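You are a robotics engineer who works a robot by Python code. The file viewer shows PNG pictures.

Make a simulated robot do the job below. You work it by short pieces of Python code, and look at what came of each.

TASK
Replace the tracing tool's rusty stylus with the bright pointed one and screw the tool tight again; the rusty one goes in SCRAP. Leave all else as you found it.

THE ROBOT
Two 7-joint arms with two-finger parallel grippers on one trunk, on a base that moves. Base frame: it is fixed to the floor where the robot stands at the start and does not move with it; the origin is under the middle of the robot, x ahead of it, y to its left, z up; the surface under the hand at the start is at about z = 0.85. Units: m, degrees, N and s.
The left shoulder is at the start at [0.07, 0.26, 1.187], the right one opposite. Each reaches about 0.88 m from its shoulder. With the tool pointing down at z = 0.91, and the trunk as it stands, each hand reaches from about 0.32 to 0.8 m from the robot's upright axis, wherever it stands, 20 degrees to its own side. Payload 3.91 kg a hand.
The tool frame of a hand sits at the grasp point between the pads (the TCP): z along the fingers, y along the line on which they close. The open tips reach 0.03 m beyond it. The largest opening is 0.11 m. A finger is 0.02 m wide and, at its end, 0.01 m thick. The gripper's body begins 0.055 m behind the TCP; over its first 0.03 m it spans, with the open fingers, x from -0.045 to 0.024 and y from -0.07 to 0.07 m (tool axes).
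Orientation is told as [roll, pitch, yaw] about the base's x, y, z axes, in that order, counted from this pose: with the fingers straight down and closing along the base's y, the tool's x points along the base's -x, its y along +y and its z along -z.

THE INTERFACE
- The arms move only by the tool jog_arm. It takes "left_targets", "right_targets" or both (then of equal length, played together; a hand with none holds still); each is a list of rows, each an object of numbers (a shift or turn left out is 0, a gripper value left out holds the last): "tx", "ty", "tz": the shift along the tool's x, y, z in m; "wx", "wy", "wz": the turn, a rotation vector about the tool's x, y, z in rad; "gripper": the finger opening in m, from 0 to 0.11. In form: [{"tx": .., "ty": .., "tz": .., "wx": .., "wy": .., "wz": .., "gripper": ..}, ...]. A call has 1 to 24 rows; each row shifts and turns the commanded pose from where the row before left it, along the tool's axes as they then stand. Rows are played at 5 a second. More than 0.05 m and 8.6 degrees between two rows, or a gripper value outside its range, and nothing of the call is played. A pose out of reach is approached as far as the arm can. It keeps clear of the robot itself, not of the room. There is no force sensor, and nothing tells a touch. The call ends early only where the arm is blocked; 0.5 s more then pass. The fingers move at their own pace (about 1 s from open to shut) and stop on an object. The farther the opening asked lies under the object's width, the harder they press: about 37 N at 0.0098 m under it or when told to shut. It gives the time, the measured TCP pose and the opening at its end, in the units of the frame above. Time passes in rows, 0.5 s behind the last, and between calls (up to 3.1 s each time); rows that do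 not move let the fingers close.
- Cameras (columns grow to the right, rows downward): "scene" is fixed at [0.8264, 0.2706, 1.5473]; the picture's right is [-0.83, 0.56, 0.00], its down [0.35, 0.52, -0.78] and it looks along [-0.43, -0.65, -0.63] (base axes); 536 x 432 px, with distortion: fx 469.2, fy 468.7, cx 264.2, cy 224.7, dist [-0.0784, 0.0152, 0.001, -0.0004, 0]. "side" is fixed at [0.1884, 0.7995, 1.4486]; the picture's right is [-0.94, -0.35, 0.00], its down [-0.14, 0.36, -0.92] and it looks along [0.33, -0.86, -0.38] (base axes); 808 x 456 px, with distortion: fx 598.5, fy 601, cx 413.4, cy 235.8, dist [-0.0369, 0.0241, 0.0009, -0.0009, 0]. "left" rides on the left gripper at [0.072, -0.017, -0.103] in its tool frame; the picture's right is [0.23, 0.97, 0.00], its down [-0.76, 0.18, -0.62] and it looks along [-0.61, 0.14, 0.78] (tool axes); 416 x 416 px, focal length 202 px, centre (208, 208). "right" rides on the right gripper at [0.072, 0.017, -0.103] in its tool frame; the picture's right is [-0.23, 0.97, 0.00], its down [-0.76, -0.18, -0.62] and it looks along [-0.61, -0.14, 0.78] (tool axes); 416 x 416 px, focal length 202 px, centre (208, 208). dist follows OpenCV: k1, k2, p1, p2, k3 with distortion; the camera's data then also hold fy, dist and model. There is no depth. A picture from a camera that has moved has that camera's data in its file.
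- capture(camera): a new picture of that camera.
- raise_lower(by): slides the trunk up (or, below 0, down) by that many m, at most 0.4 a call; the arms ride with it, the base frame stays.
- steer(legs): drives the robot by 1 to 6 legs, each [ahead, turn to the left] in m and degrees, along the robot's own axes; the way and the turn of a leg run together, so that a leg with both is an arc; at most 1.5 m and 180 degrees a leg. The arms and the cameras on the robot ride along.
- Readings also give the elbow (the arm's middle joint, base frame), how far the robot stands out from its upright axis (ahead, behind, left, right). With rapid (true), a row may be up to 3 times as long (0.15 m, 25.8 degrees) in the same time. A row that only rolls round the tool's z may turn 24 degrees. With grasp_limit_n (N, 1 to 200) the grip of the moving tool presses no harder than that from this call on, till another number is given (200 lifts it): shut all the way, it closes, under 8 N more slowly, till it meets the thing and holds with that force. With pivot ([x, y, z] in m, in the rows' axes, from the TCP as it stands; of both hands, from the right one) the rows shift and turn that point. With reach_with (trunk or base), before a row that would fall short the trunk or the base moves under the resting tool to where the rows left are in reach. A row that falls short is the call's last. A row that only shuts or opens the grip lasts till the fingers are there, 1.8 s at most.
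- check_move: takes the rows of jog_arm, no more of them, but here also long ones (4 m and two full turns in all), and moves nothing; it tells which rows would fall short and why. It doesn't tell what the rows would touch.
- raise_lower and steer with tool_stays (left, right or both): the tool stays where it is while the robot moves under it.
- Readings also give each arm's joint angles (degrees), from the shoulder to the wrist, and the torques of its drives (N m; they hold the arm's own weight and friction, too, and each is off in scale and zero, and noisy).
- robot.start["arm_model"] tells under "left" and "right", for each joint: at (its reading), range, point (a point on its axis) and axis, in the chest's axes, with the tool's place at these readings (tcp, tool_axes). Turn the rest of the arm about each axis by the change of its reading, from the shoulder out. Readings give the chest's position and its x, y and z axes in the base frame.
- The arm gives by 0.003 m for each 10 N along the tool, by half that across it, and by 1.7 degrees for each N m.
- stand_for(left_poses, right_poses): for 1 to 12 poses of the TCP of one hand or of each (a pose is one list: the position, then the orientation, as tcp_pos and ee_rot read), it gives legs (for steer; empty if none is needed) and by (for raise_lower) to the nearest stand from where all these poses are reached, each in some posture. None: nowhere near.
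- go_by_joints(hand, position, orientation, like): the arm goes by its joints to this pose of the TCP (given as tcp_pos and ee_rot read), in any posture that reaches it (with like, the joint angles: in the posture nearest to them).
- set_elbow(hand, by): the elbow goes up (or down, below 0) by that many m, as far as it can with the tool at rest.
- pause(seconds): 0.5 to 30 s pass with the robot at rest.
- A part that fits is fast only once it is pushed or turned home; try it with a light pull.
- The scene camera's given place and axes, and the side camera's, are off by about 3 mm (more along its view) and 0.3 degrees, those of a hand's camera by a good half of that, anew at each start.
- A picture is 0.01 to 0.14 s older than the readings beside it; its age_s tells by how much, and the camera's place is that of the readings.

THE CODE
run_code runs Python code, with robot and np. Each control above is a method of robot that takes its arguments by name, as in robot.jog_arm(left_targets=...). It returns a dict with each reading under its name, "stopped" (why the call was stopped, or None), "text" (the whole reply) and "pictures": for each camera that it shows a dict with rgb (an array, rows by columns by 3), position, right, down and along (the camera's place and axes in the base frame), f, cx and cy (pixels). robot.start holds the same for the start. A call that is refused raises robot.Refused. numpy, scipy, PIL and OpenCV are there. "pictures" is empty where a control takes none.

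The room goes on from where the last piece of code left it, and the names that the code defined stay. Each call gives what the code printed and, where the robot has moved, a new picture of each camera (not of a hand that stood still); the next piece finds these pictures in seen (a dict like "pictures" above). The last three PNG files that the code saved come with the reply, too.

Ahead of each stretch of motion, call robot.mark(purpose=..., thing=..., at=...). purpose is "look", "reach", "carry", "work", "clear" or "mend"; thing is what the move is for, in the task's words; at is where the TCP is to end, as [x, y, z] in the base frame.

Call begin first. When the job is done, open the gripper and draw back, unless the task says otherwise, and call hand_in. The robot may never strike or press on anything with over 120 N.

Request:
begin()

```text
The code runs in /workdir/runs/start0.
time: 0.0
left_tcp_pos: [0.3866, -0.0062, 1.1179]
left_ee_rot: [0.0, 0.0, 0.0]
left_width: 0.1098
left_joint angles: [123.6, 1.6, -89.6, 109.8, -78.6, 31.9, -158.3]
left_joint torques: [16.83, 6.59, 7.86, -3.8, 0.04, 0.11, 0.0]
left_elbow: [0.3889, 0.2396, 1.3954]
right_tcp_pos: [0.444, -0.4182, 1.2672]
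right_ee_rot: [-0.1, -0.1, -0.1]
right_width: 0.1097
right_joint angles: [145.6, -11.0, 107.2, 93.3, 83.7, 53.8, -166.8]
right_joint torques: [15.11, -1.27, -3.45, -4.9, 0.23, -0.16, -0.05]
right_elbow: [0.2924, -0.2161, 1.4931]
trunk travel left (down, up): [-0.697, 0.243]
robot x, y, heading: [-0.0037, -0.0006, -0.4]
stands out: [0.492, 0.284, 0.323, 0.489]
chest position: [0.0011, 0.0003, 1.1876]
chest axes: [[1.0, 0.0, -0.0002], [0.0, 1.0, 0.0001], [0.0002, -0.0001, 1.0]]
at 0 s; pictures: scene, right, left, side
```

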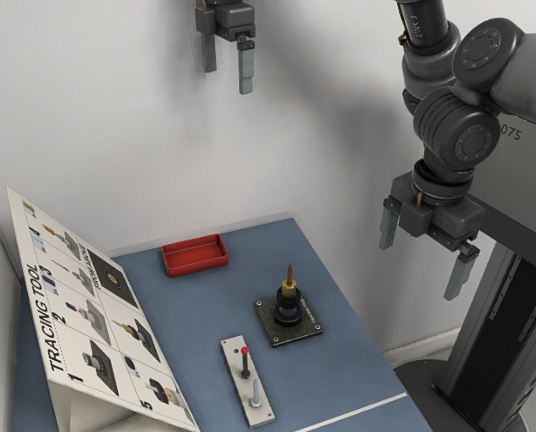

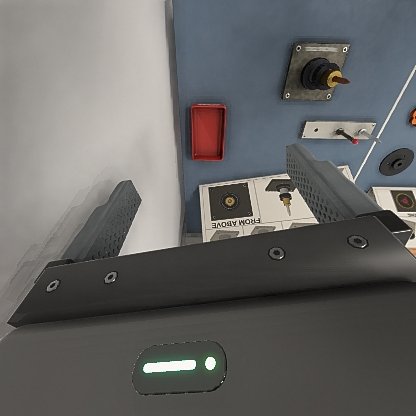

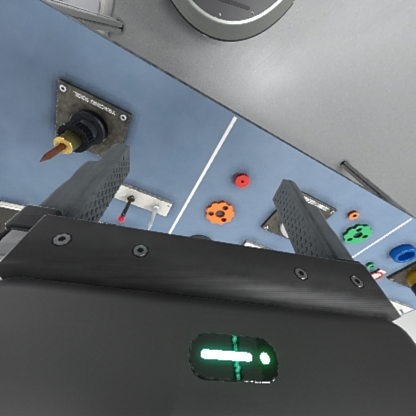

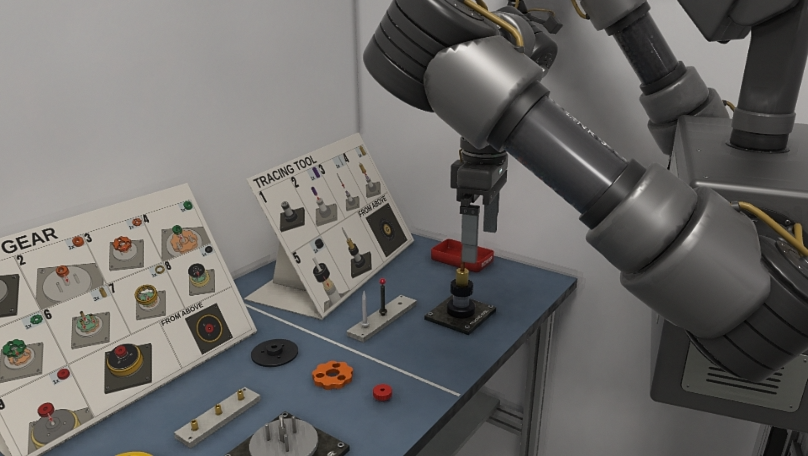

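```python
import numpy as np, cv2
from PIL import Image
print(robot.start.keys())
P=robot.start['pictures']
for k,v in P.items():
    print(k,{a:(b if a!='rgb' else b.shape) for a,b in v.items()})
def crop(img,box,s,name):
    x0,y0,x1,y1=box
    c=img[y0:y1,x0:x1]
    c=cv2.resize(c,None,fx=s,fy=s,interpolation=cv2.INTER_CUBIC)
    Image.fromarray(c).save(name)
crop(P['side']['rgb'],(240,120,430,330),5,'a.png')
crop(P['scene']['rgb'],(0,180,210,432),4,'b.png')
crop(P['scene']['rgb'],(200,240,350,432),6,'c.png')
print(robot.start['arm_model'])
```

```text
dict_keys(['stopped', 'text', 'time', 'left_tcp_pos', 'left_ee_rot', 'left_width', 'left_joint angles', 'left_joint torques', 'left_elbow', 'right_tcp_pos', 'right_ee_rot', 'right_width', 'right_joint angles', 'right_joint torques', 'right_elbow', 'trunk travel left (down, up)', 'robot x, y, heading', 'stands out', 'chest position', 'chest axes', 'pictures', 'arm_model'])
scene {'position': array([0.8264, 0.2706, 1.5473]), 'right': array([-0.8306,  0.5569,  0.    ]), 'down': array([ 0.3483,  0.5195, -0.7803]), 'along': array([-0.4345, -0.6481, -0.6254]), 'f': 469.2, 'cx': 264.2, 'cy': 224.7, 'fy': 468.7, 'dist': array([-0.0784,  0.0152,  0.001 , -0.0004,  0.    ]), 'model': 'radial', 'age_s': 0.049, 'rgb': (432, 536, 3)}
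right {'position': array([ 0.369 , -0.4008,  1.3703]), 'right': array([ 2.258e-01,  9.742e-01, -8.000e-04]), 'down': array([ 0.7611, -0.1759,  0.6244]), 'along': array([ 0.6081, -0.1416, -0.7811]), 'f': 201.7, 'cx': 208.0, 'cy': 208.0, 'age_s': 0.03, 'rgb': (416, 416, 3)}
left {'position': array([ 0.3142, -0.0229,  1.2216]), 'right': array([-2.288e-01,  9.735e-01,  2.000e-04]), 'down': array([0.7612, 0.1787, 0.6235]), 'along': array([ 0.6069,  0.1428, -0.7818]), 'f': 201.7, 'cx': 208.0, 'cy': 208.0, 'age_s': 0.02, 'rgb': (416, 416, 3)}
side {'position': array([0.1884, 0.7995, 1.4486]), 'right': array([-0.9359, -0.3524,  0.    ]), 'down': array([-0.1356,  0.3601, -0.923 ]), 'along': array([ 0.3253, -0.8638, -0.3848]), 'f': 598.5, 'cx': 413.4, 'cy': 235.8, 'fy': 601.0, 'dist': array([-0.0369,  0.0241,  0.0009, -0.0009,  0.    ]), 'model': 'radial', 'age_s': 0.02, 'rgb': (456, 808, 3)}
{'left': {'at': [123.61, 1.58, -89.64, 109.84, -78.56, 31.85, -158.34], 'range': [[-66.0, 170.0], [-23.0, 147.0], [-147.0, 147.0], [2.0, 144.0], [-84.0, 84.0], [-115.0, 115.0], [-172.0, 172.0]], 'point': [[0.0698, 0.1879, 0.0001], [0.0698, 0.2603, 0.0001], [0.1643, 0.2634, 0.0629], [0.3854, 0.2398, 0.2101], [0.3486, 0.0097, 0.1874], [0.3866, -0.0054, 0.1215], [0.3866, -0.0054, 0.0665]], 'axis': [[0.0, -1.0, 0.0001], [-0.5537, 0.0001, 0.8327], [-0.8324, -0.0277, -0.5534], [0.5538, -0.0064, -0.8326], [-0.7896, 0.3133, -0.5276], [0.3688, 0.9295, -0.0001], [0.0001, 0.0, 1.0]], 'slides': [False, False, False, False, False, False, False], 'tcp': [0.3866, -0.0054, -0.0685], 'tool_axes': [[-1.0, -0.0002, 0.0001], [-0.0002, 1.0, 0.0], [-0.0001, 0.0, -1.0]]}, 'right': {'at': [145.57, -11.0, 107.19, 93.35, 83.65, 53.78, -166.81], 'range': [[-66.0, 170.0], [-23.0, 147.0], [-147.0, 147.0], [2.0, 144.0], [-84.0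, 84.0], [-115.0, 115.0], [-172.0, 172.0]], 'point': [[0.0698, -0.1877, 0.0001], [0.0698, -0.26, 0.0001], [0.1328, -0.2384, 0.092], [0.2905, -0.2169, 0.306], [0.3812, -0.4325, 0.3162], [0.4421, -0.4183, 0.2705], [0.4422, -0.4183, 0.2155]], 'axis': [[0.0, -1.0, 0.0001], [0.8249, -0.0001, -0.5652], [0.5548, 0.1909, 0.8098], [0.7562, 0.2901, -0.5865], [0.5742, 0.1358, 0.8074], [-0.2284, 0.9736, -0.0013], [0.0014, -0.001, -1.0]], 'slides': [False, False, False, False, False, False, False], 'tcp': [0.4424, -0.4185, 0.0805], 'tool_axes': [[-1.0, -0.0002, -0.0014], [-0.0002, 1.0, -0.001], [0.0014, -0.001, -1.0]]}}
at 0 s; pictures: a.png, b.png, c.png
```

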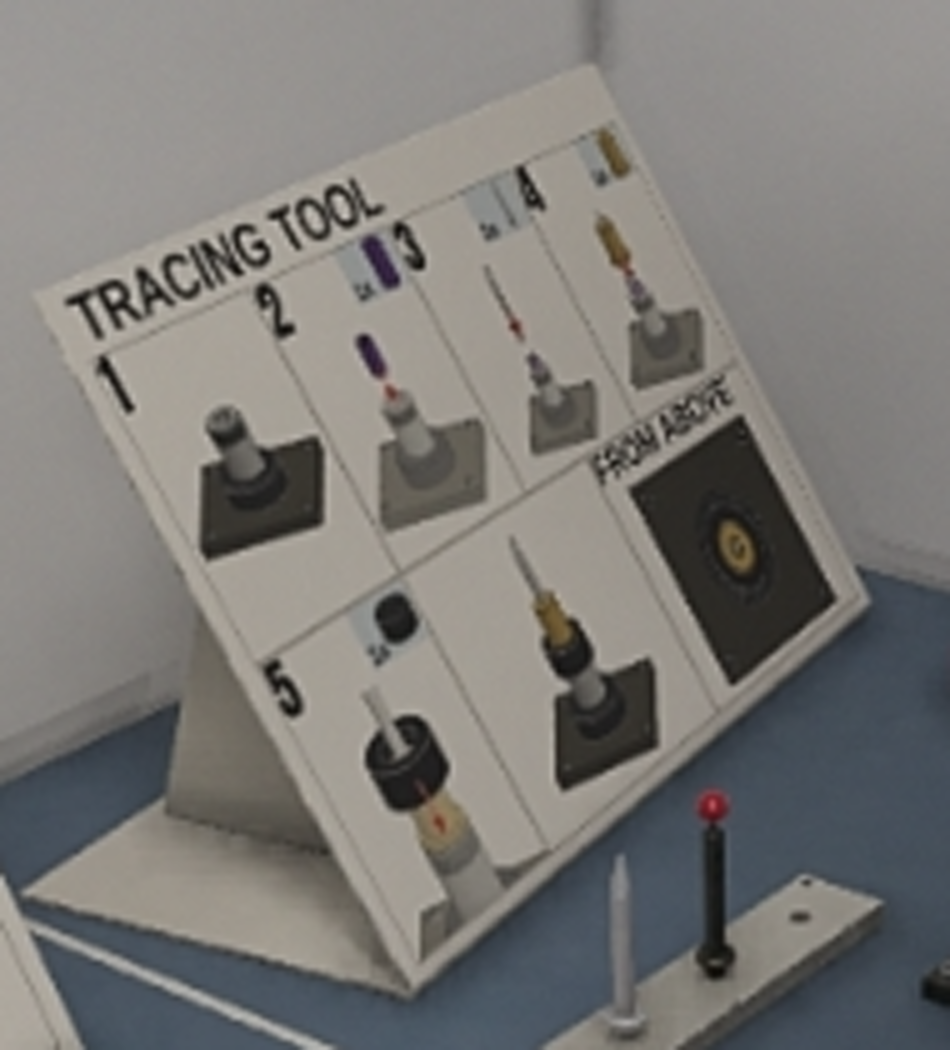

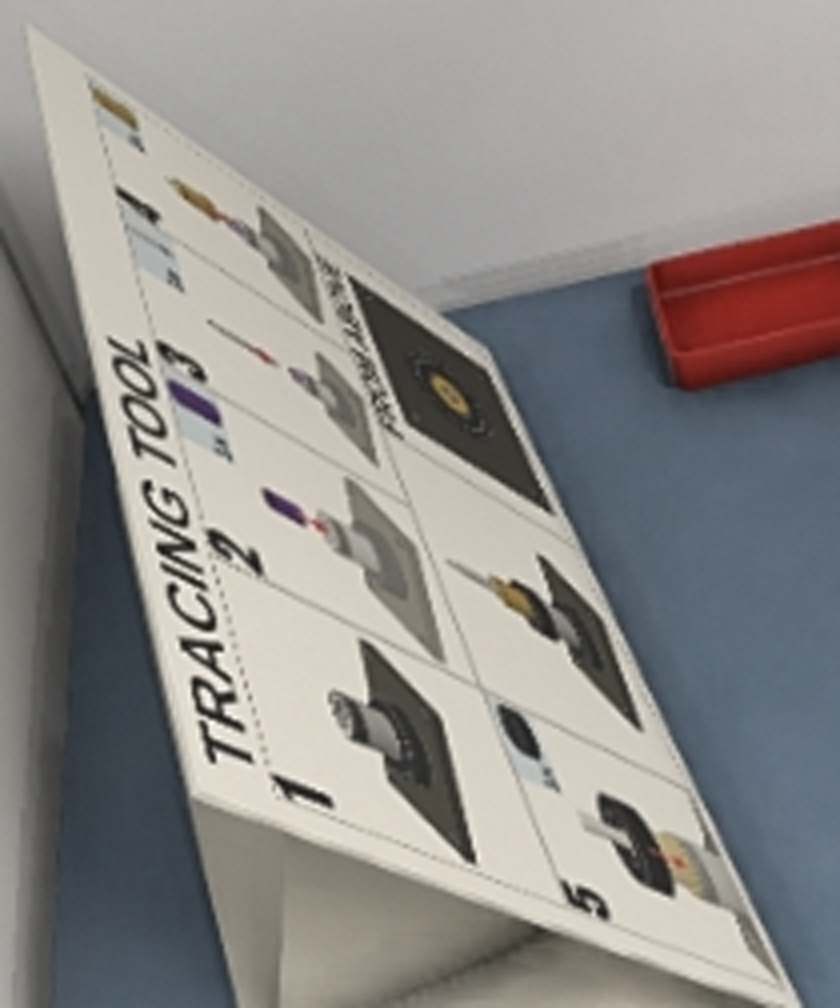

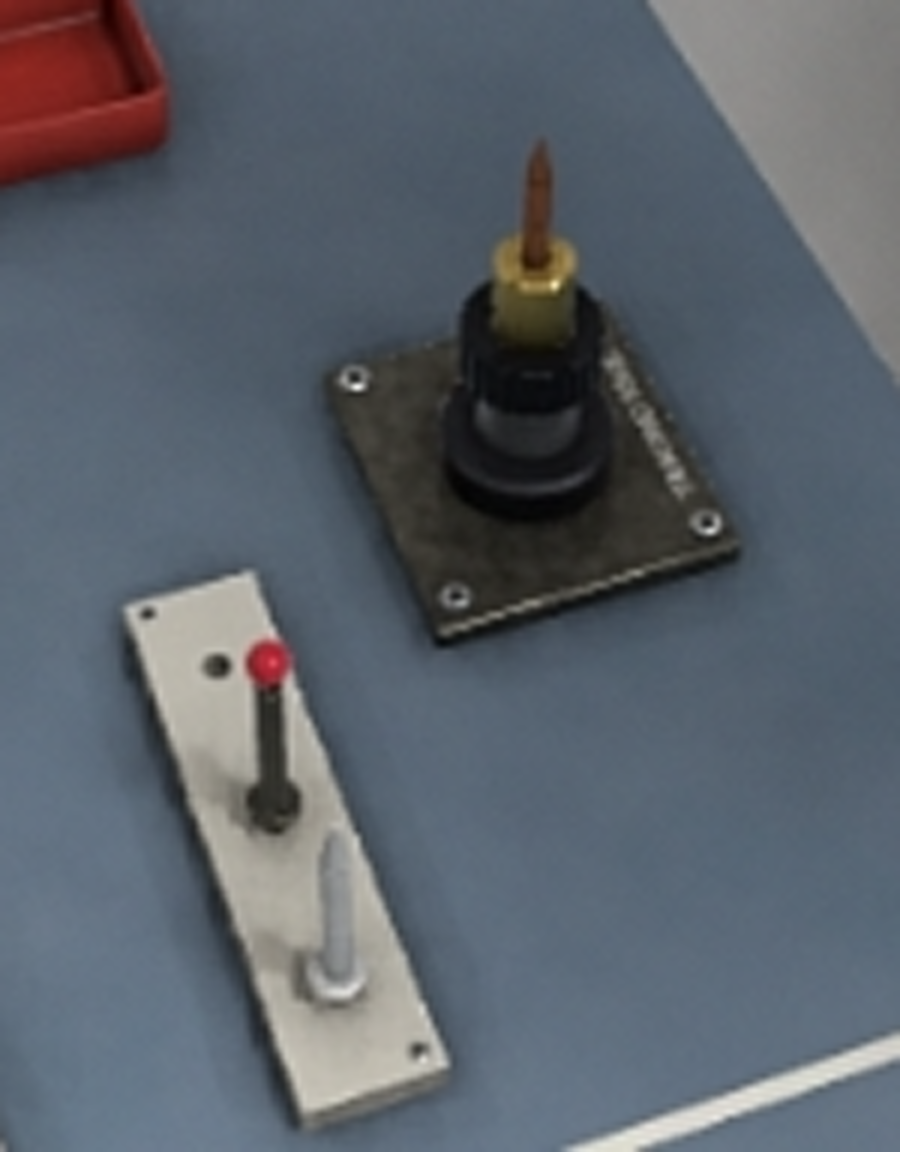

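```python
def avg(cam,n=6):
    acc=None
    for i in range(n):
        r=robot.capture(camera=cam)
        p=r['pictures'][cam]
        acc=p['rgb'].astype(float) if acc is None else acc+p['rgb']
    q=dict(p); q['rgb']=(acc/n).round().clip(0,255).astype(np.uint8)
    return q
S0={c:avg(c,4) for c in ['scene','side','left','right']}
for c in S0: print(c, np.abs(S0[c]['rgb'].astype(float)-P[c]['rgb']).mean())
def crop(img,box,s,name,gamma=1.0):
    x0,y0,x1,y1=box
    c=img[y0:y1,x0:x1]
    if gamma!=1: c=(255*(c/255.)**gamma).astype(np.uint8)
    c=cv2.resize(c,None,fx=s,fy=s,interpolation=cv2.INTER_CUBIC)
    Image.fromarray(c).save(name)
crop(S0['side']['rgb'],(340,230,510,350),7,'a.png',0.7)
crop(S0['right']['rgb'],(180,20,416,250),5,'b.png',0.7)
crop(S0['left']['rgb'],(20,60,200,240),6,'c.png',0.7)
```

```text
scene 0.6954449396535839
side 0.6478526142087893
left 1.5618624414447733
right 1.625914925419132
at 0 s; pictures: a.png, b.png, c.png
```

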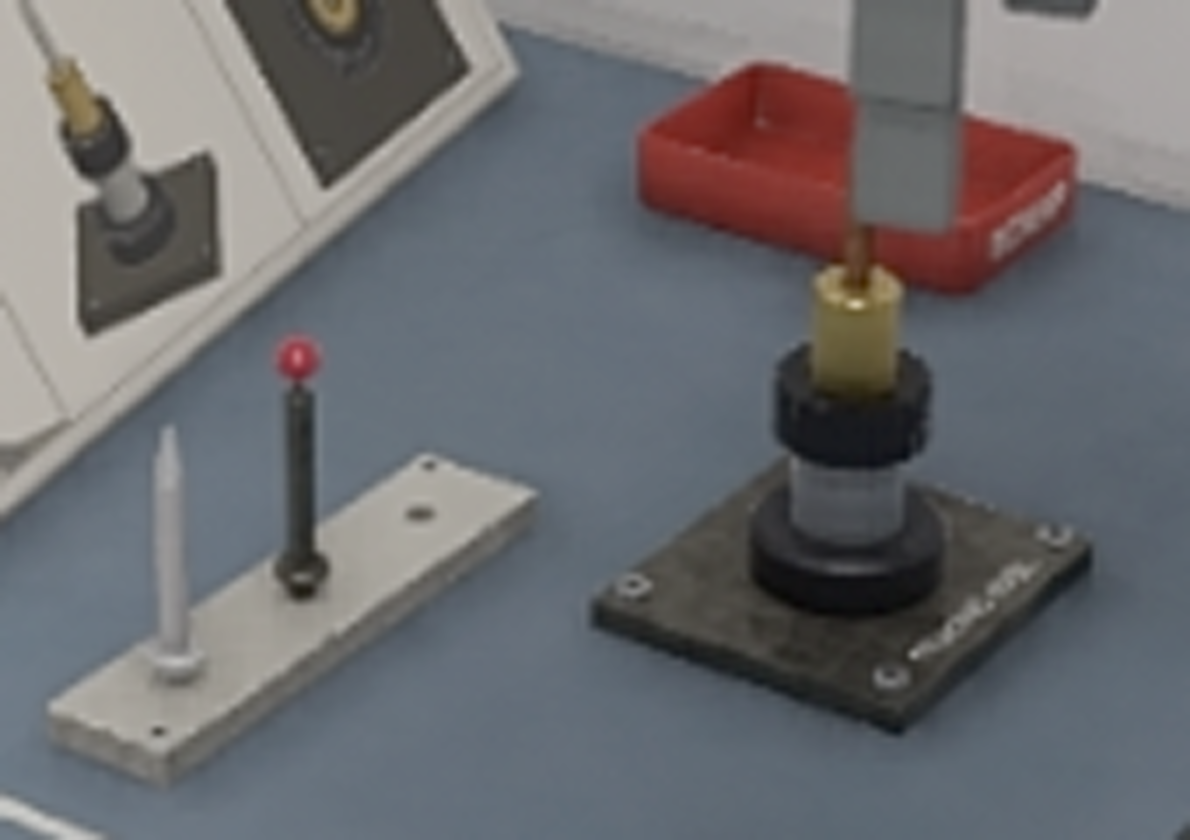

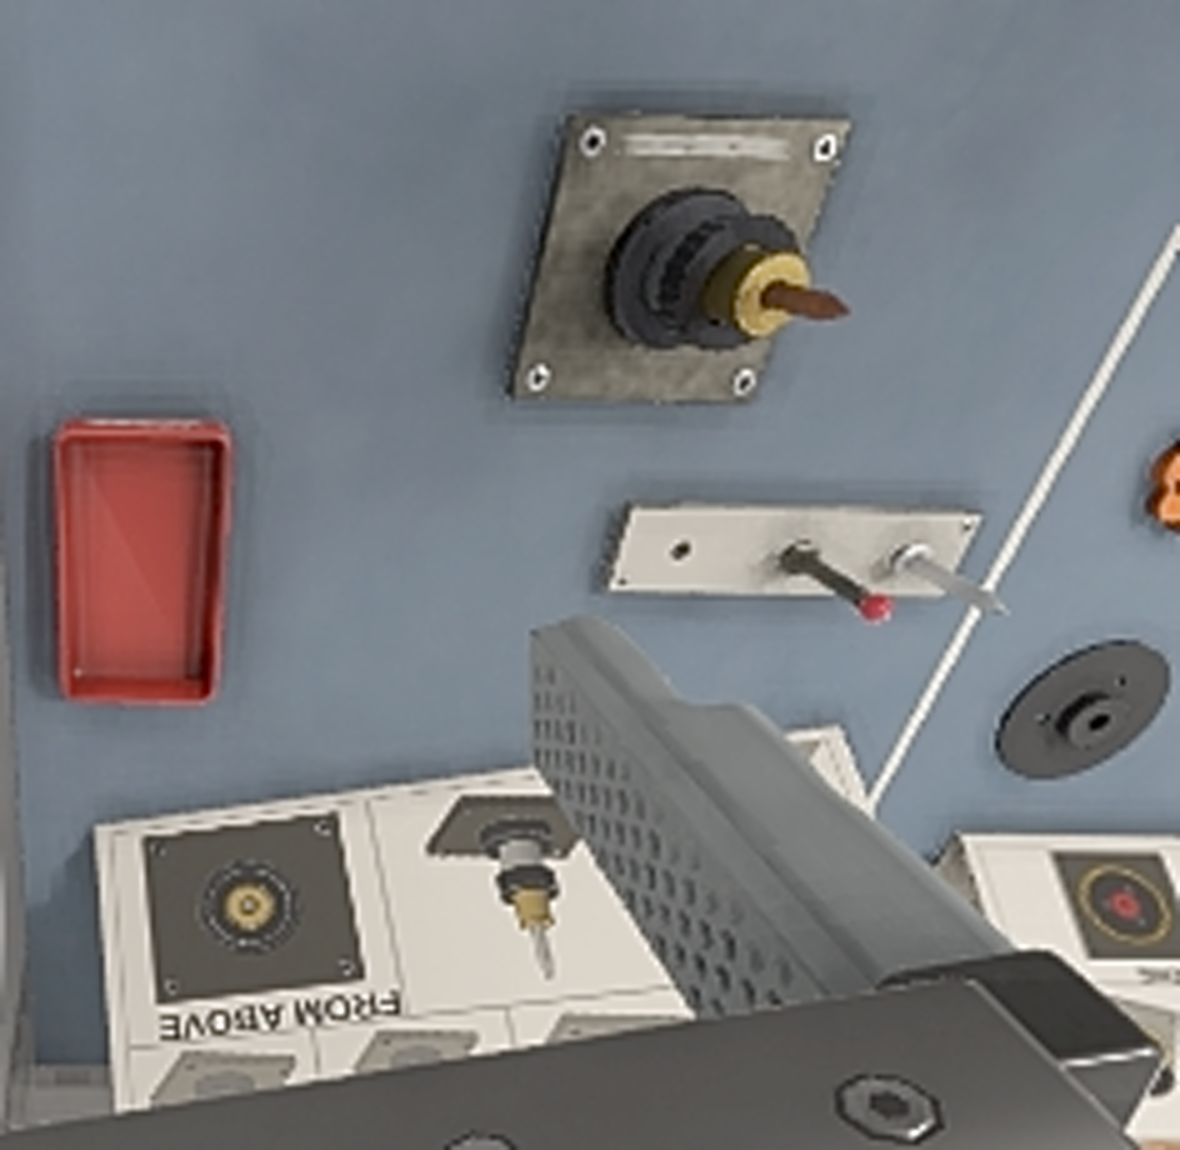

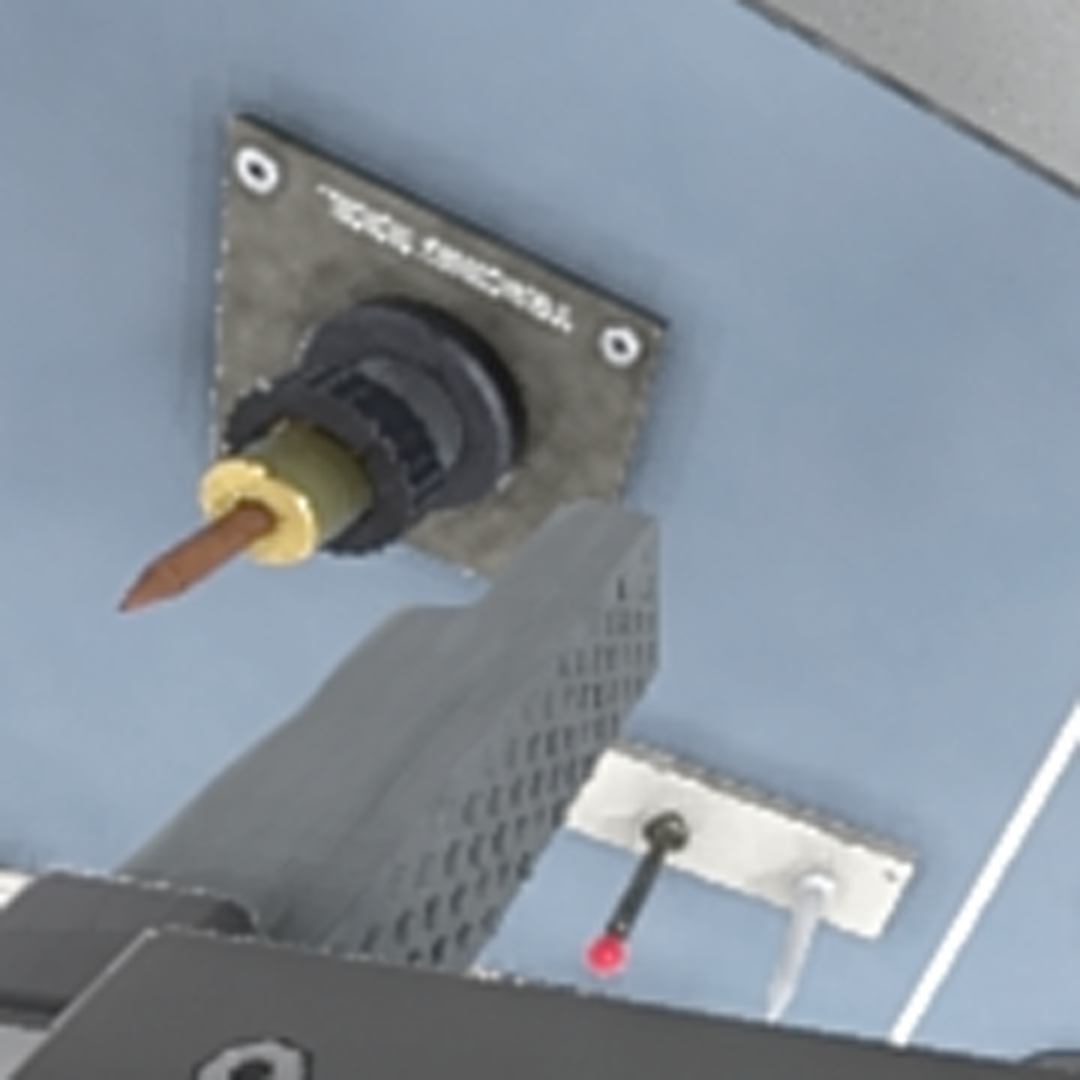

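```python
from scipy.spatial.transform import Rotation as Rot
from scipy.optimize import least_squares
def KD(p):
    K=np.array([[p['f'],0,p['cx']],[0,p.get('fy',p['f']),p['cy']],[0,0,1.]])
    return K,np.array(p.get('dist',np.zeros(5)),float)
def Rc(p):
    M=np.array([p['right'],p['down'],p['along']],float)
    U,_,Vt=np.linalg.svd(M); return U@Vt
def ray(p,uv):
    K,D=KD(p)
    n=cv2.undistortPoints(np.array([[uv]],float),K,D)[0,0]
    d=Rc(p).T@np.array([n[0],n[1],1]); return np.array(p['position'],float),d/np.linalg.norm(d)
def proj(p,X):
    K,D=KD(p); X=np.atleast_2d(np.array(X,float))
    Y=(X-p['position'])@Rc(p).T
    return cv2.projectPoints(Y,np.zeros(3),np.zeros(3),K,D)[0][:,0,:]
def tri(obs):
    A=np.zeros((3,3));b=np.zeros(3)
    for p,uv in obs:
        o,d=ray(p,uv);M=np.eye(3)-np.outer(d,d);A+=M;b+=M@o
    X=np.linalg.solve(A,b)
    return X,[np.round(proj(p,X)[0]-uv,1).tolist() for p,uv in obs]
def onz(p,uv,z):
    o,d=ray(p,uv);return o+d*(z-o[2])/d[2]
def un(u,v,x0,y0,s): return np.array([x0+(u+.5)/s-.5,y0+(v+.5)/s-.5])
sc=lambda u,v:(S0['scene'],un(u,v,200,240,6))
sd=lambda u,v:(S0['side'],un(u,v,340,230,7))
rt=lambda u,v:(S0['right'],un(u,v,180,20,5))
lf=lambda u,v:(S0['left'],un(u,v,20,60,6))
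F={'NL':[sc(707,522),sd(891,677),rt(826,148),lf(620,345)],
'NR':[sd(1056,535),rt(593,141),lf(257,170)],
'FL':[sc(456,596),sd(632,585),rt(744,382)],
'FR':[sc(354,378),rt(538,377)],
'tip':[sc(542,137),rt(851,311),lf(119,610)],
'brasstop':[sc(537,262),sd(857,285),rt(773,293),lf(259,511)],
'ball':[sc(268,662),sd(298,358),rt(876,606),lf(605,954)],
'hole':[sc(217,665),sd(420,513),rt(681,550)],
'newtip':[sc(337,828),sd(170,424),rt(1008,612)],
'newcollar':[sc(336,975),sd(176,660),rt(911,558),lf(817,885)],
'rackh1':[sc(148,612),sd(430,465),rt(622,581)],
'rackh2':[sc(419,1049),sd(158,731),rt(968,524),lf(890,876)],
}
for k,o in F.items():
    X,r=tri(o);print(k,X.round(4),r)
```

```text
NL [ 0.435  -0.1385  0.8627] [[-0.6, -1.7], [-0.0, 0.8], [-0.0, 0.8], [1.3, -0.2]]
NR [ 0.4119 -0.2289  0.8645] [[0.2, -0.1], [0.0, 0.9], [0.1, -0.7]]
FL [ 0.5148 -0.1579  0.8626] [[-0.2, -1.5], [0.0, 1.4], [0.4, 0.7]]
FR [ 0.4917 -0.2474  0.8585] [[0.2, 0.0], [-0.1, 0.2]]
tip [ 0.4631 -0.1927  0.9967] [[-0.2, -1.3], [-0.3, 1.1], [2.3, -1.0]]
brasstop [ 0.4631 -0.193   0.9477] [[-0.4, -2.1], [0.0, 1.2], [0.1, 0.9], [1.5, 0.1]]
ball [ 0.5998 -0.1246  0.9338] [[-0.2, -2.3], [-0.2, 1.1], [-0.1, 0.8], [1.2, -0.2]]
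hole [ 0.5863 -0.1775  0.8609] [[0.1, -1.6], [-0.2, 1.4], [0.3, 0.7]]
newtip [ 0.6131 -0.0696  0.9375] [[0.2, -2.3], [-0.7, 1.7], [0.3, 0.5]]
newcollar [ 0.6134 -0.0711  0.867 ] [[0.2, -2.2], [-0.2, 1.3], [-0.3, 0.9], [0.7, 0.0]]
rackh1 [ 0.5943 -0.205   0.8614] [[-0.2, -1.5], [-0.3, 1.2], [0.3, 0.3]]
rackh2 [ 0.6058 -0.0445  0.8621] [[-0.3, -2.6], [0.1, 1.4], [-0.3, 1.4], [1.2, -0.3]]
at 0 s; pictures: none, as the robot has not moved
```

```python
# card corners
sdc=lambda u,v:(S0['side'],un(u,v,240,120,5))
scc=lambda u,v:(S0['scene'],un(u,v,0,180,4))
C={'TL':[sdc(35,290),scc(192,800)],'TR':[sdc(595,63),scc(25,22)],'BR':[sdc(870,598),scc(492,355),rt(95,826)],'BL':[sdc(412,988),rt(838,728)]}
CC={}
for k,o in C.items():
    X,r=tri(o);print(k,X.round(4),r);CC[k]=X
def rect(p,W=1400,H=1000):
    pts=np.array([proj(p,CC[k])[0] for k in ['TL','TR','BR','BL']],np.float32)
    Hm=cv2.getPerspectiveTransform(pts,np.array([[30,30],[W-30,30],[W-30,H-30],[30,H-30]],np.float32))
    return cv2.warpPerspective(p['rgb'],Hm,(W,H),flags=cv2.INTER_LANCZOS4)
Image.fromarray(rect(S0['side'])).save('a.png')
Image.fromarray(rect(S0['scene'])).save('b.png')
for u,v in [(55,425),(232,423),(218,702),(62,702)]:
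    print(onz(*rt(u,v),0.875))
print(tri([rt(232,423),sd(970,205)]),tri([rt(218,702),sd(640,135)]),tri([rt(62,702),sd(757,62)]),tri([rt(55,425),sd(1078,145)]))
```

```text
TL [ 0.8603 -0.09    1.1173] [[-2.2, 1.5], [1.4, -4.6]]
TR [ 0.8281 -0.5131  1.1156] [[-0.5, 0.7], [0.2, -1.3]]
BR [ 0.6773 -0.4993  0.8557] [[-0.1, 1.9], [-1.0, -2.6], [0.7, 0.0]]
BL [ 0.7083 -0.0817  0.8576] [[0.5, 0.4], [0.1, 0.4]]
[ 0.45827729 -0.46173398  0.875     ]
[ 0.47529105 -0.38469109  0.875     ]
[ 0.60553009 -0.41482373  0.875     ]
[ 0.58695271 -0.49511082  0.875     ]
(array([ 0.47632096, -0.38456738,  0.88781432]), [[0.5, 1.8], [1.6, 0.5]]) (array([ 0.60199346, -0.41468575,  0.88137125]), [[-0.1, -0.2], [-0.2, -0.1]]) (array([ 0.58564166, -0.49445933,  0.8783863 ]), [[0.0, 0.1], [0.1, 0.0]]) (array([ 0.46013556, -0.4608086 ,  0.8798375 ]), [[0.5, 1.3], [1.1, 0.3]])
at 0 s; pictures: a.png, b.png
```

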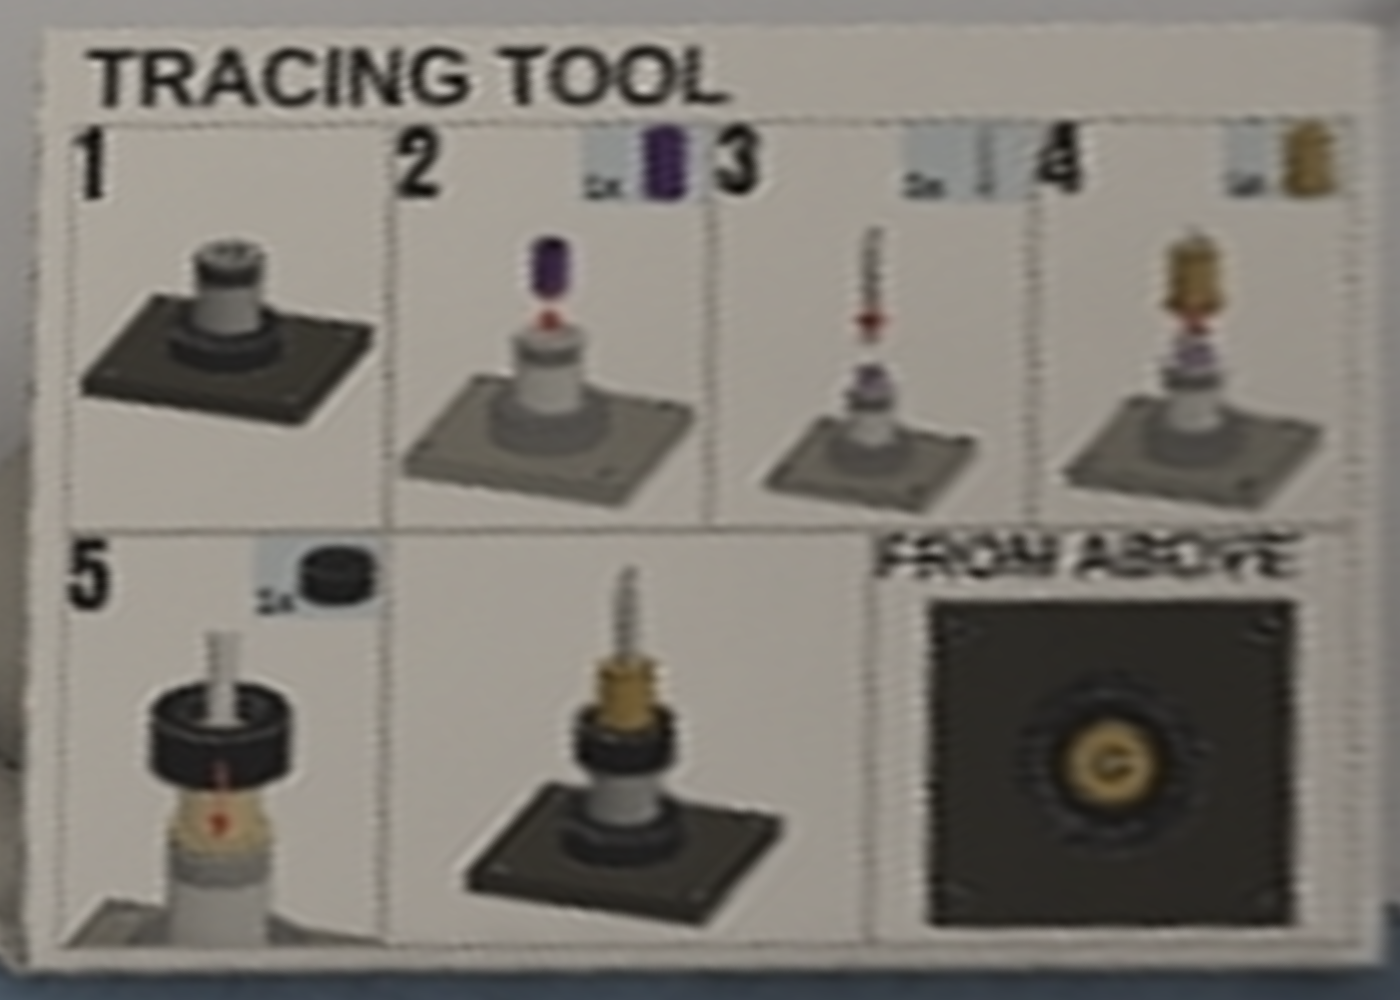

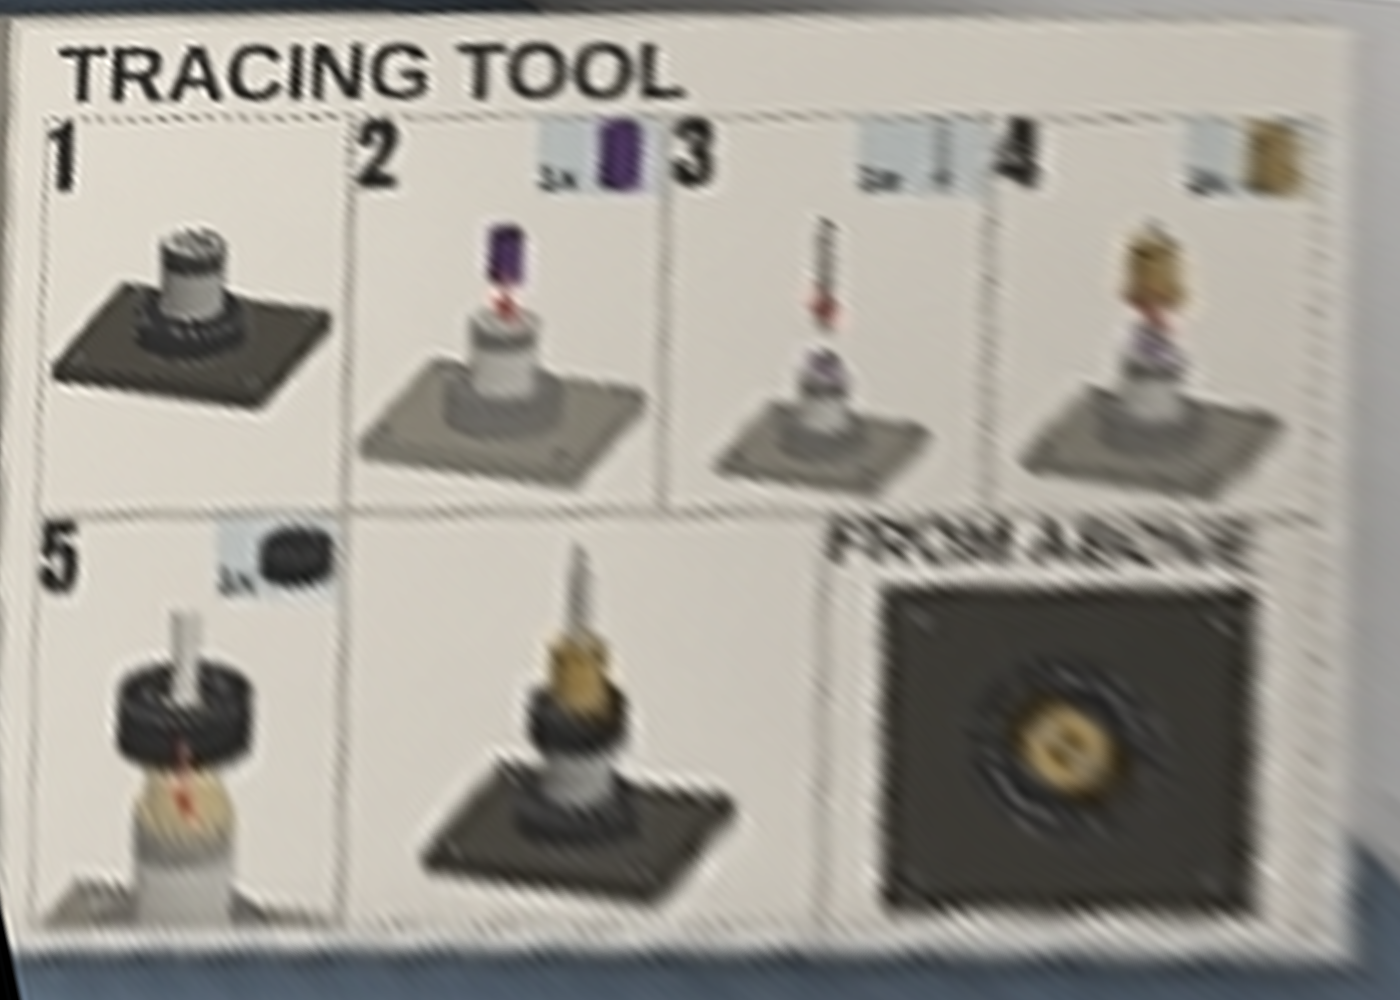

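```python
crop(S0['scene']['rgb'],(360,140,500,310),6,'a.png',0.7)
crop(S0['scene']['rgb'],(180,0,280,110),8,'b.png',0.7)
crop(S0['side']['rgb'],(430,130,530,280),7,'c.png',0.7)
r=robot.capture(camera='right')
print(r['text'])
print({k:v for k,v in r.items() if k not in('pictures','text')})
for c in ['left','right']:
    print(P[c]['position'],S0[c]['position'],robot.start[c+'_tcp_pos'],robot.start[c+'_ee_rot'])
import inspect
print([m for m in dir(robot) if not m.startswith('_')])
```

```text
taken
{'stopped': None, 'taken': ''}
[ 0.3142 -0.0229  1.2216] [ 0.3142 -0.0229  1.2216] [0.3866, -0.0062, 1.1179] [0.0, 0.0, 0.0]
[ 0.369  -0.4008  1.3703] [ 0.369  -0.4008  1.3703] [0.444, -0.4182, 1.2672] [-0.1, -0.1, -0.1]
['Refused', 'start']
at 0 s; pictures: a.png, b.png, c.png
```

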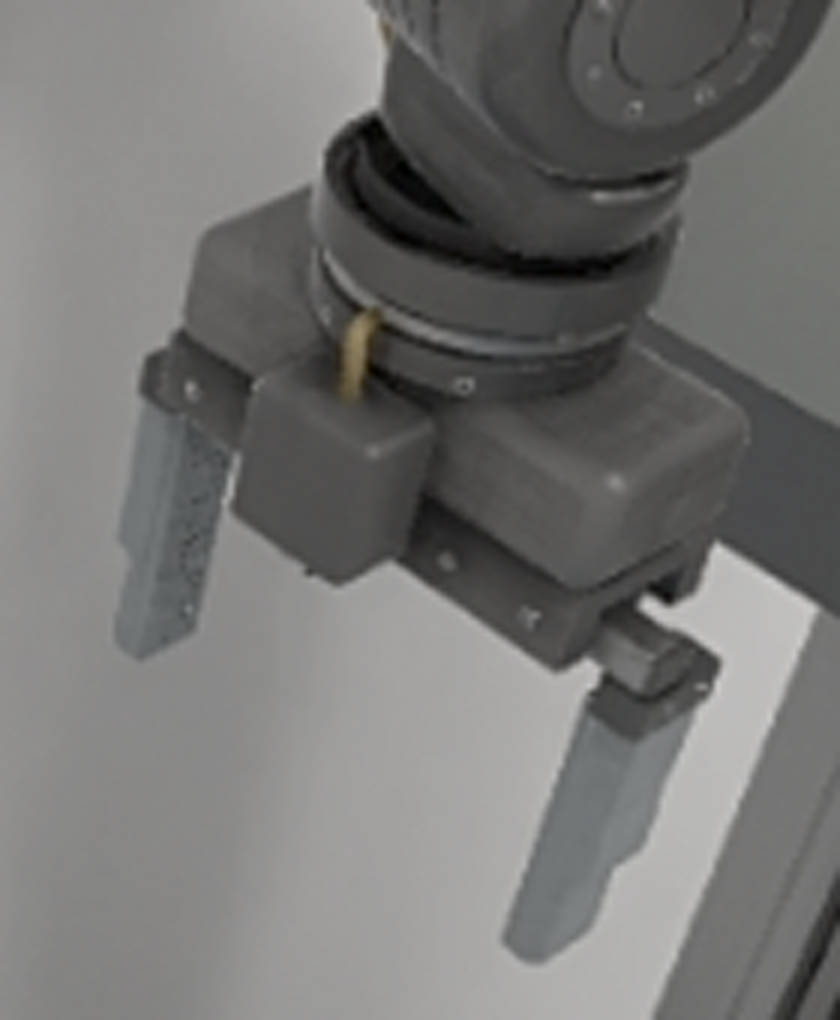

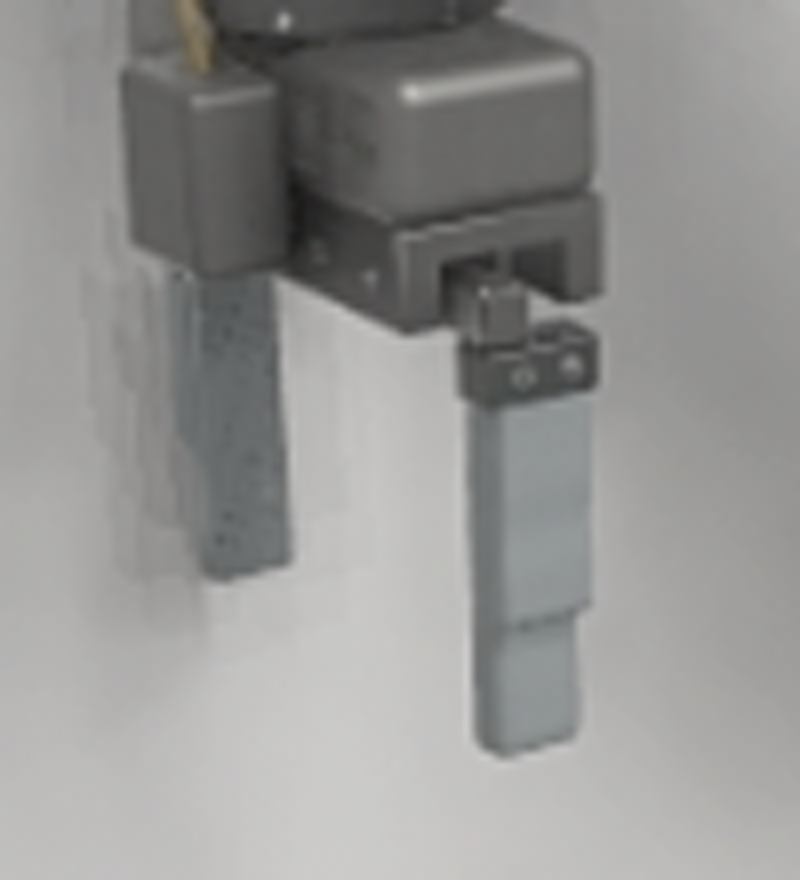

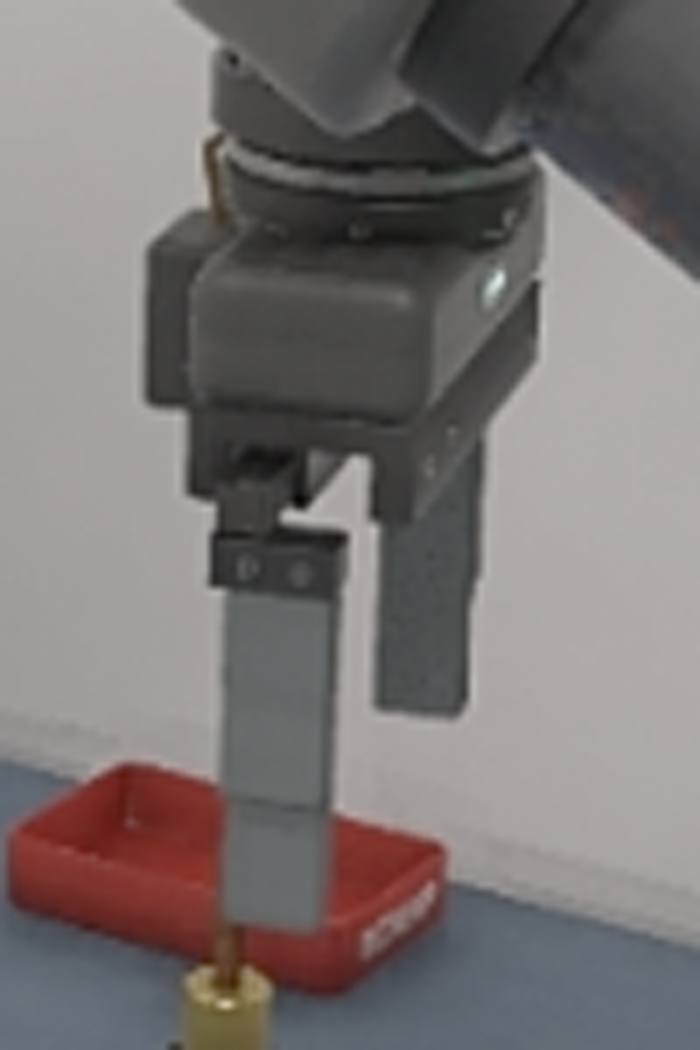

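```python
def adj(p,d):
    q=dict(p); R=Rot.from_rotvec(d[3:6]).as_matrix()
    q['position']=np.array(p['position'])+d[:3]
    for k in ['right','down','along']: q[k]=R@np.array(p[k])
    return q
names=['scene','side','left','right']
def camname(p): return [n for n in names if S0[n] is p][0]
F2=dict(F); 
keys=list(F2)
X0=np.array([tri(F2[k])[0] for k in keys])
sig={'scene':(.003,.3),'side':(.003,.3),'left':(.0017,.17),'right':(.0017,.17)}
def res(x):
    cams={n:adj(S0[n],x[6*i:6*i+6]) for i,n in enumerate(names)}
    X=x[24:].reshape(-1,3); r=[]
    for k,Xk in zip(keys,X):
        for p,uv in F2[k]: r+=list((proj(cams[camname(p)],Xk)[0]-uv)/0.25)
    for i,n in enumerate(names):
        r+=list(x[6*i:6*i+3]/sig[n][0])+list(x[6*i+3:6*i+6]/np.radians(sig[n][1]))
    return np.array(r)
s=least_squares(res,np.r_[np.zeros(24),X0.ravel()],loss='soft_l1',x_scale=1e-3)
D0={n:s.x[6*i:6*i+6] for i,n in enumerate(names)}
A0={n:adj(S0[n],D0[n]) for n in names}
for n in names: print(n,(D0[n][:3]*1e3).round(1),np.degrees(D0[n][3:]).round(2))
XX=dict(zip(keys,s.x[24:].reshape(-1,3)))
for k in keys: print(k,XX[k].round(4),[np.round(proj(A0[camname(p)],XX[k])[0]-uv,1).tolist() for p,uv in F2[k]])
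def circ(c,r,z,n=90):
    t=np.linspace(0,2*np.pi,n); return np.c_[c[0]+r*np.cos(t),c[1]+r*np.sin(t),np.full(n,z)]
def over(p,center,half,s,curves,gamma=0.6,pts=[]):
    uv=proj(p,center)[0]; h,w=p['rgb'].shape[:2]
    hx,hy=(half,half) if np.isscalar(half) else half
    x0=int(uv[0]-hx);y0=int(uv[1]-hy)
    M=np.array([[s,0,-x0*s+(s-1)/2],[0,s,-y0*s+(s-1)/2]],float)
    im=(255*(p['rgb']/255.)**gamma).astype(np.uint8)
    c=cv2.warpAffine(im,M,(2*hx*s,2*hy*s),flags=cv2.INTER_CUBIC)
    cols=[(255,0,0),(0,255,0),(0,255,255),(255,0,255),(255,255,0),(0,0,255)]
    for i,cu in enumerate(curves):
        q=proj(p,cu)@M[:,:2].T+M[:,2]
        for a in q: cv2.circle(c,tuple(np.round(a).astype(int)),1,cols[i%6],-1)
    for X in pts:
        a=proj(p,X)[0]@M[:,:2].T+M[:,2]; cv2.drawMarker(c,tuple(np.round(a).astype(int)),(0,255,0),cv2.MARKER_CROSS,12,1)
    return c,(x0,y0,s)
c0=np.mean([XX[k] for k in ['NL','NR','FL','FR']],0);print(c0)
cur=[circ(c0,.0215,.921,40),circ(c0,.0215,.903,40),circ(c0,.0125,.948,30),circ(c0,.027,.874,40),circ(c0,.027,.862,40)]
ims=[over(A0[n],[c0[0],c0[1],.93],(25,45),12,cur,pts=[XX['tip']])[0] for n in ['scene','side']]
Image.fromarray(np.hstack(ims)).save('a.png')
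ims=[over(A0[n],[c0[0],c0[1],.93],(40,35),9,cur,pts=[XX['tip']])[0] for n in ['left','right']]
Image.fromarray(np.hstack(ims)).save('b.png')
```

```text
scene [-2.5 -3.2  1.1] [-0.01 -0.08  0.09]
side [ 0.2  0.9 -1.1] [-0.01  0.17  0.08]
left [-0.5  1.  -0.1] [0.04 0.05 0.02]
right [ 1.3 -0.5  0.1] [-0.05 -0.03 -0.1 ]
NL [ 0.4353 -0.1394  0.8618] [[-0.1, 0.2], [-0.0, -0.2], [-0.0, -0.3], [-0.0, 0.0]]
NR [ 0.4126 -0.2291  0.862 ] [[-0.1, -0.0], [0.0, 0.1], [-0.0, -0.1]]
FL [ 0.5153 -0.1597  0.8621] [[-0.1, 0.1], [0.1, -0.0], [0.1, -0.0]]
FR [ 0.4925 -0.2494  0.8619] [[0.1, 0.0], [-0.0, 0.1]]
tip [ 0.4637 -0.1938  0.9973] [[0.1, 0.0], [0.0, 0.2], [-0.0, -0.1]]
brasstop [ 0.4636 -0.194   0.9469] [[-0.1, -0.2], [0.2, 0.2], [-0.0, -0.1], [0.1, 0.4]]
ball [ 0.6003 -0.1255  0.933 ] [[-0.0, -0.0], [-0.0, -0.0], [-0.0, 0.0], [0.1, -0.1]]
hole [ 0.5868 -0.1793  0.8602] [[0.0, -0.0], [0.0, 0.0], [-0.0, 0.1]]
newtip [ 0.6137 -0.0714  0.9368] [[-0.0, -0.2], [-0.4, 0.1], [0.0, -0.2]]
newcollar [ 0.6137 -0.072   0.8662] [[0.5, 0.1], [-0.0, -0.0], [-0.1, 0.0], [-0.3, 0.1]]
rackh1 [ 0.5947 -0.2068  0.8607] [[-0.2, 0.1], [0.0, -0.1], [0.0, -0.4]]
rackh2 [ 0.6063 -0.0451  0.8614] [[-0.0, -0.1], [0.1, 0.1], [0.0, 0.6], [0.2, -0.1]]
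[ 0.46392943 -0.19440201  0.86193592]
at 0 s; pictures: a.png, b.png
```

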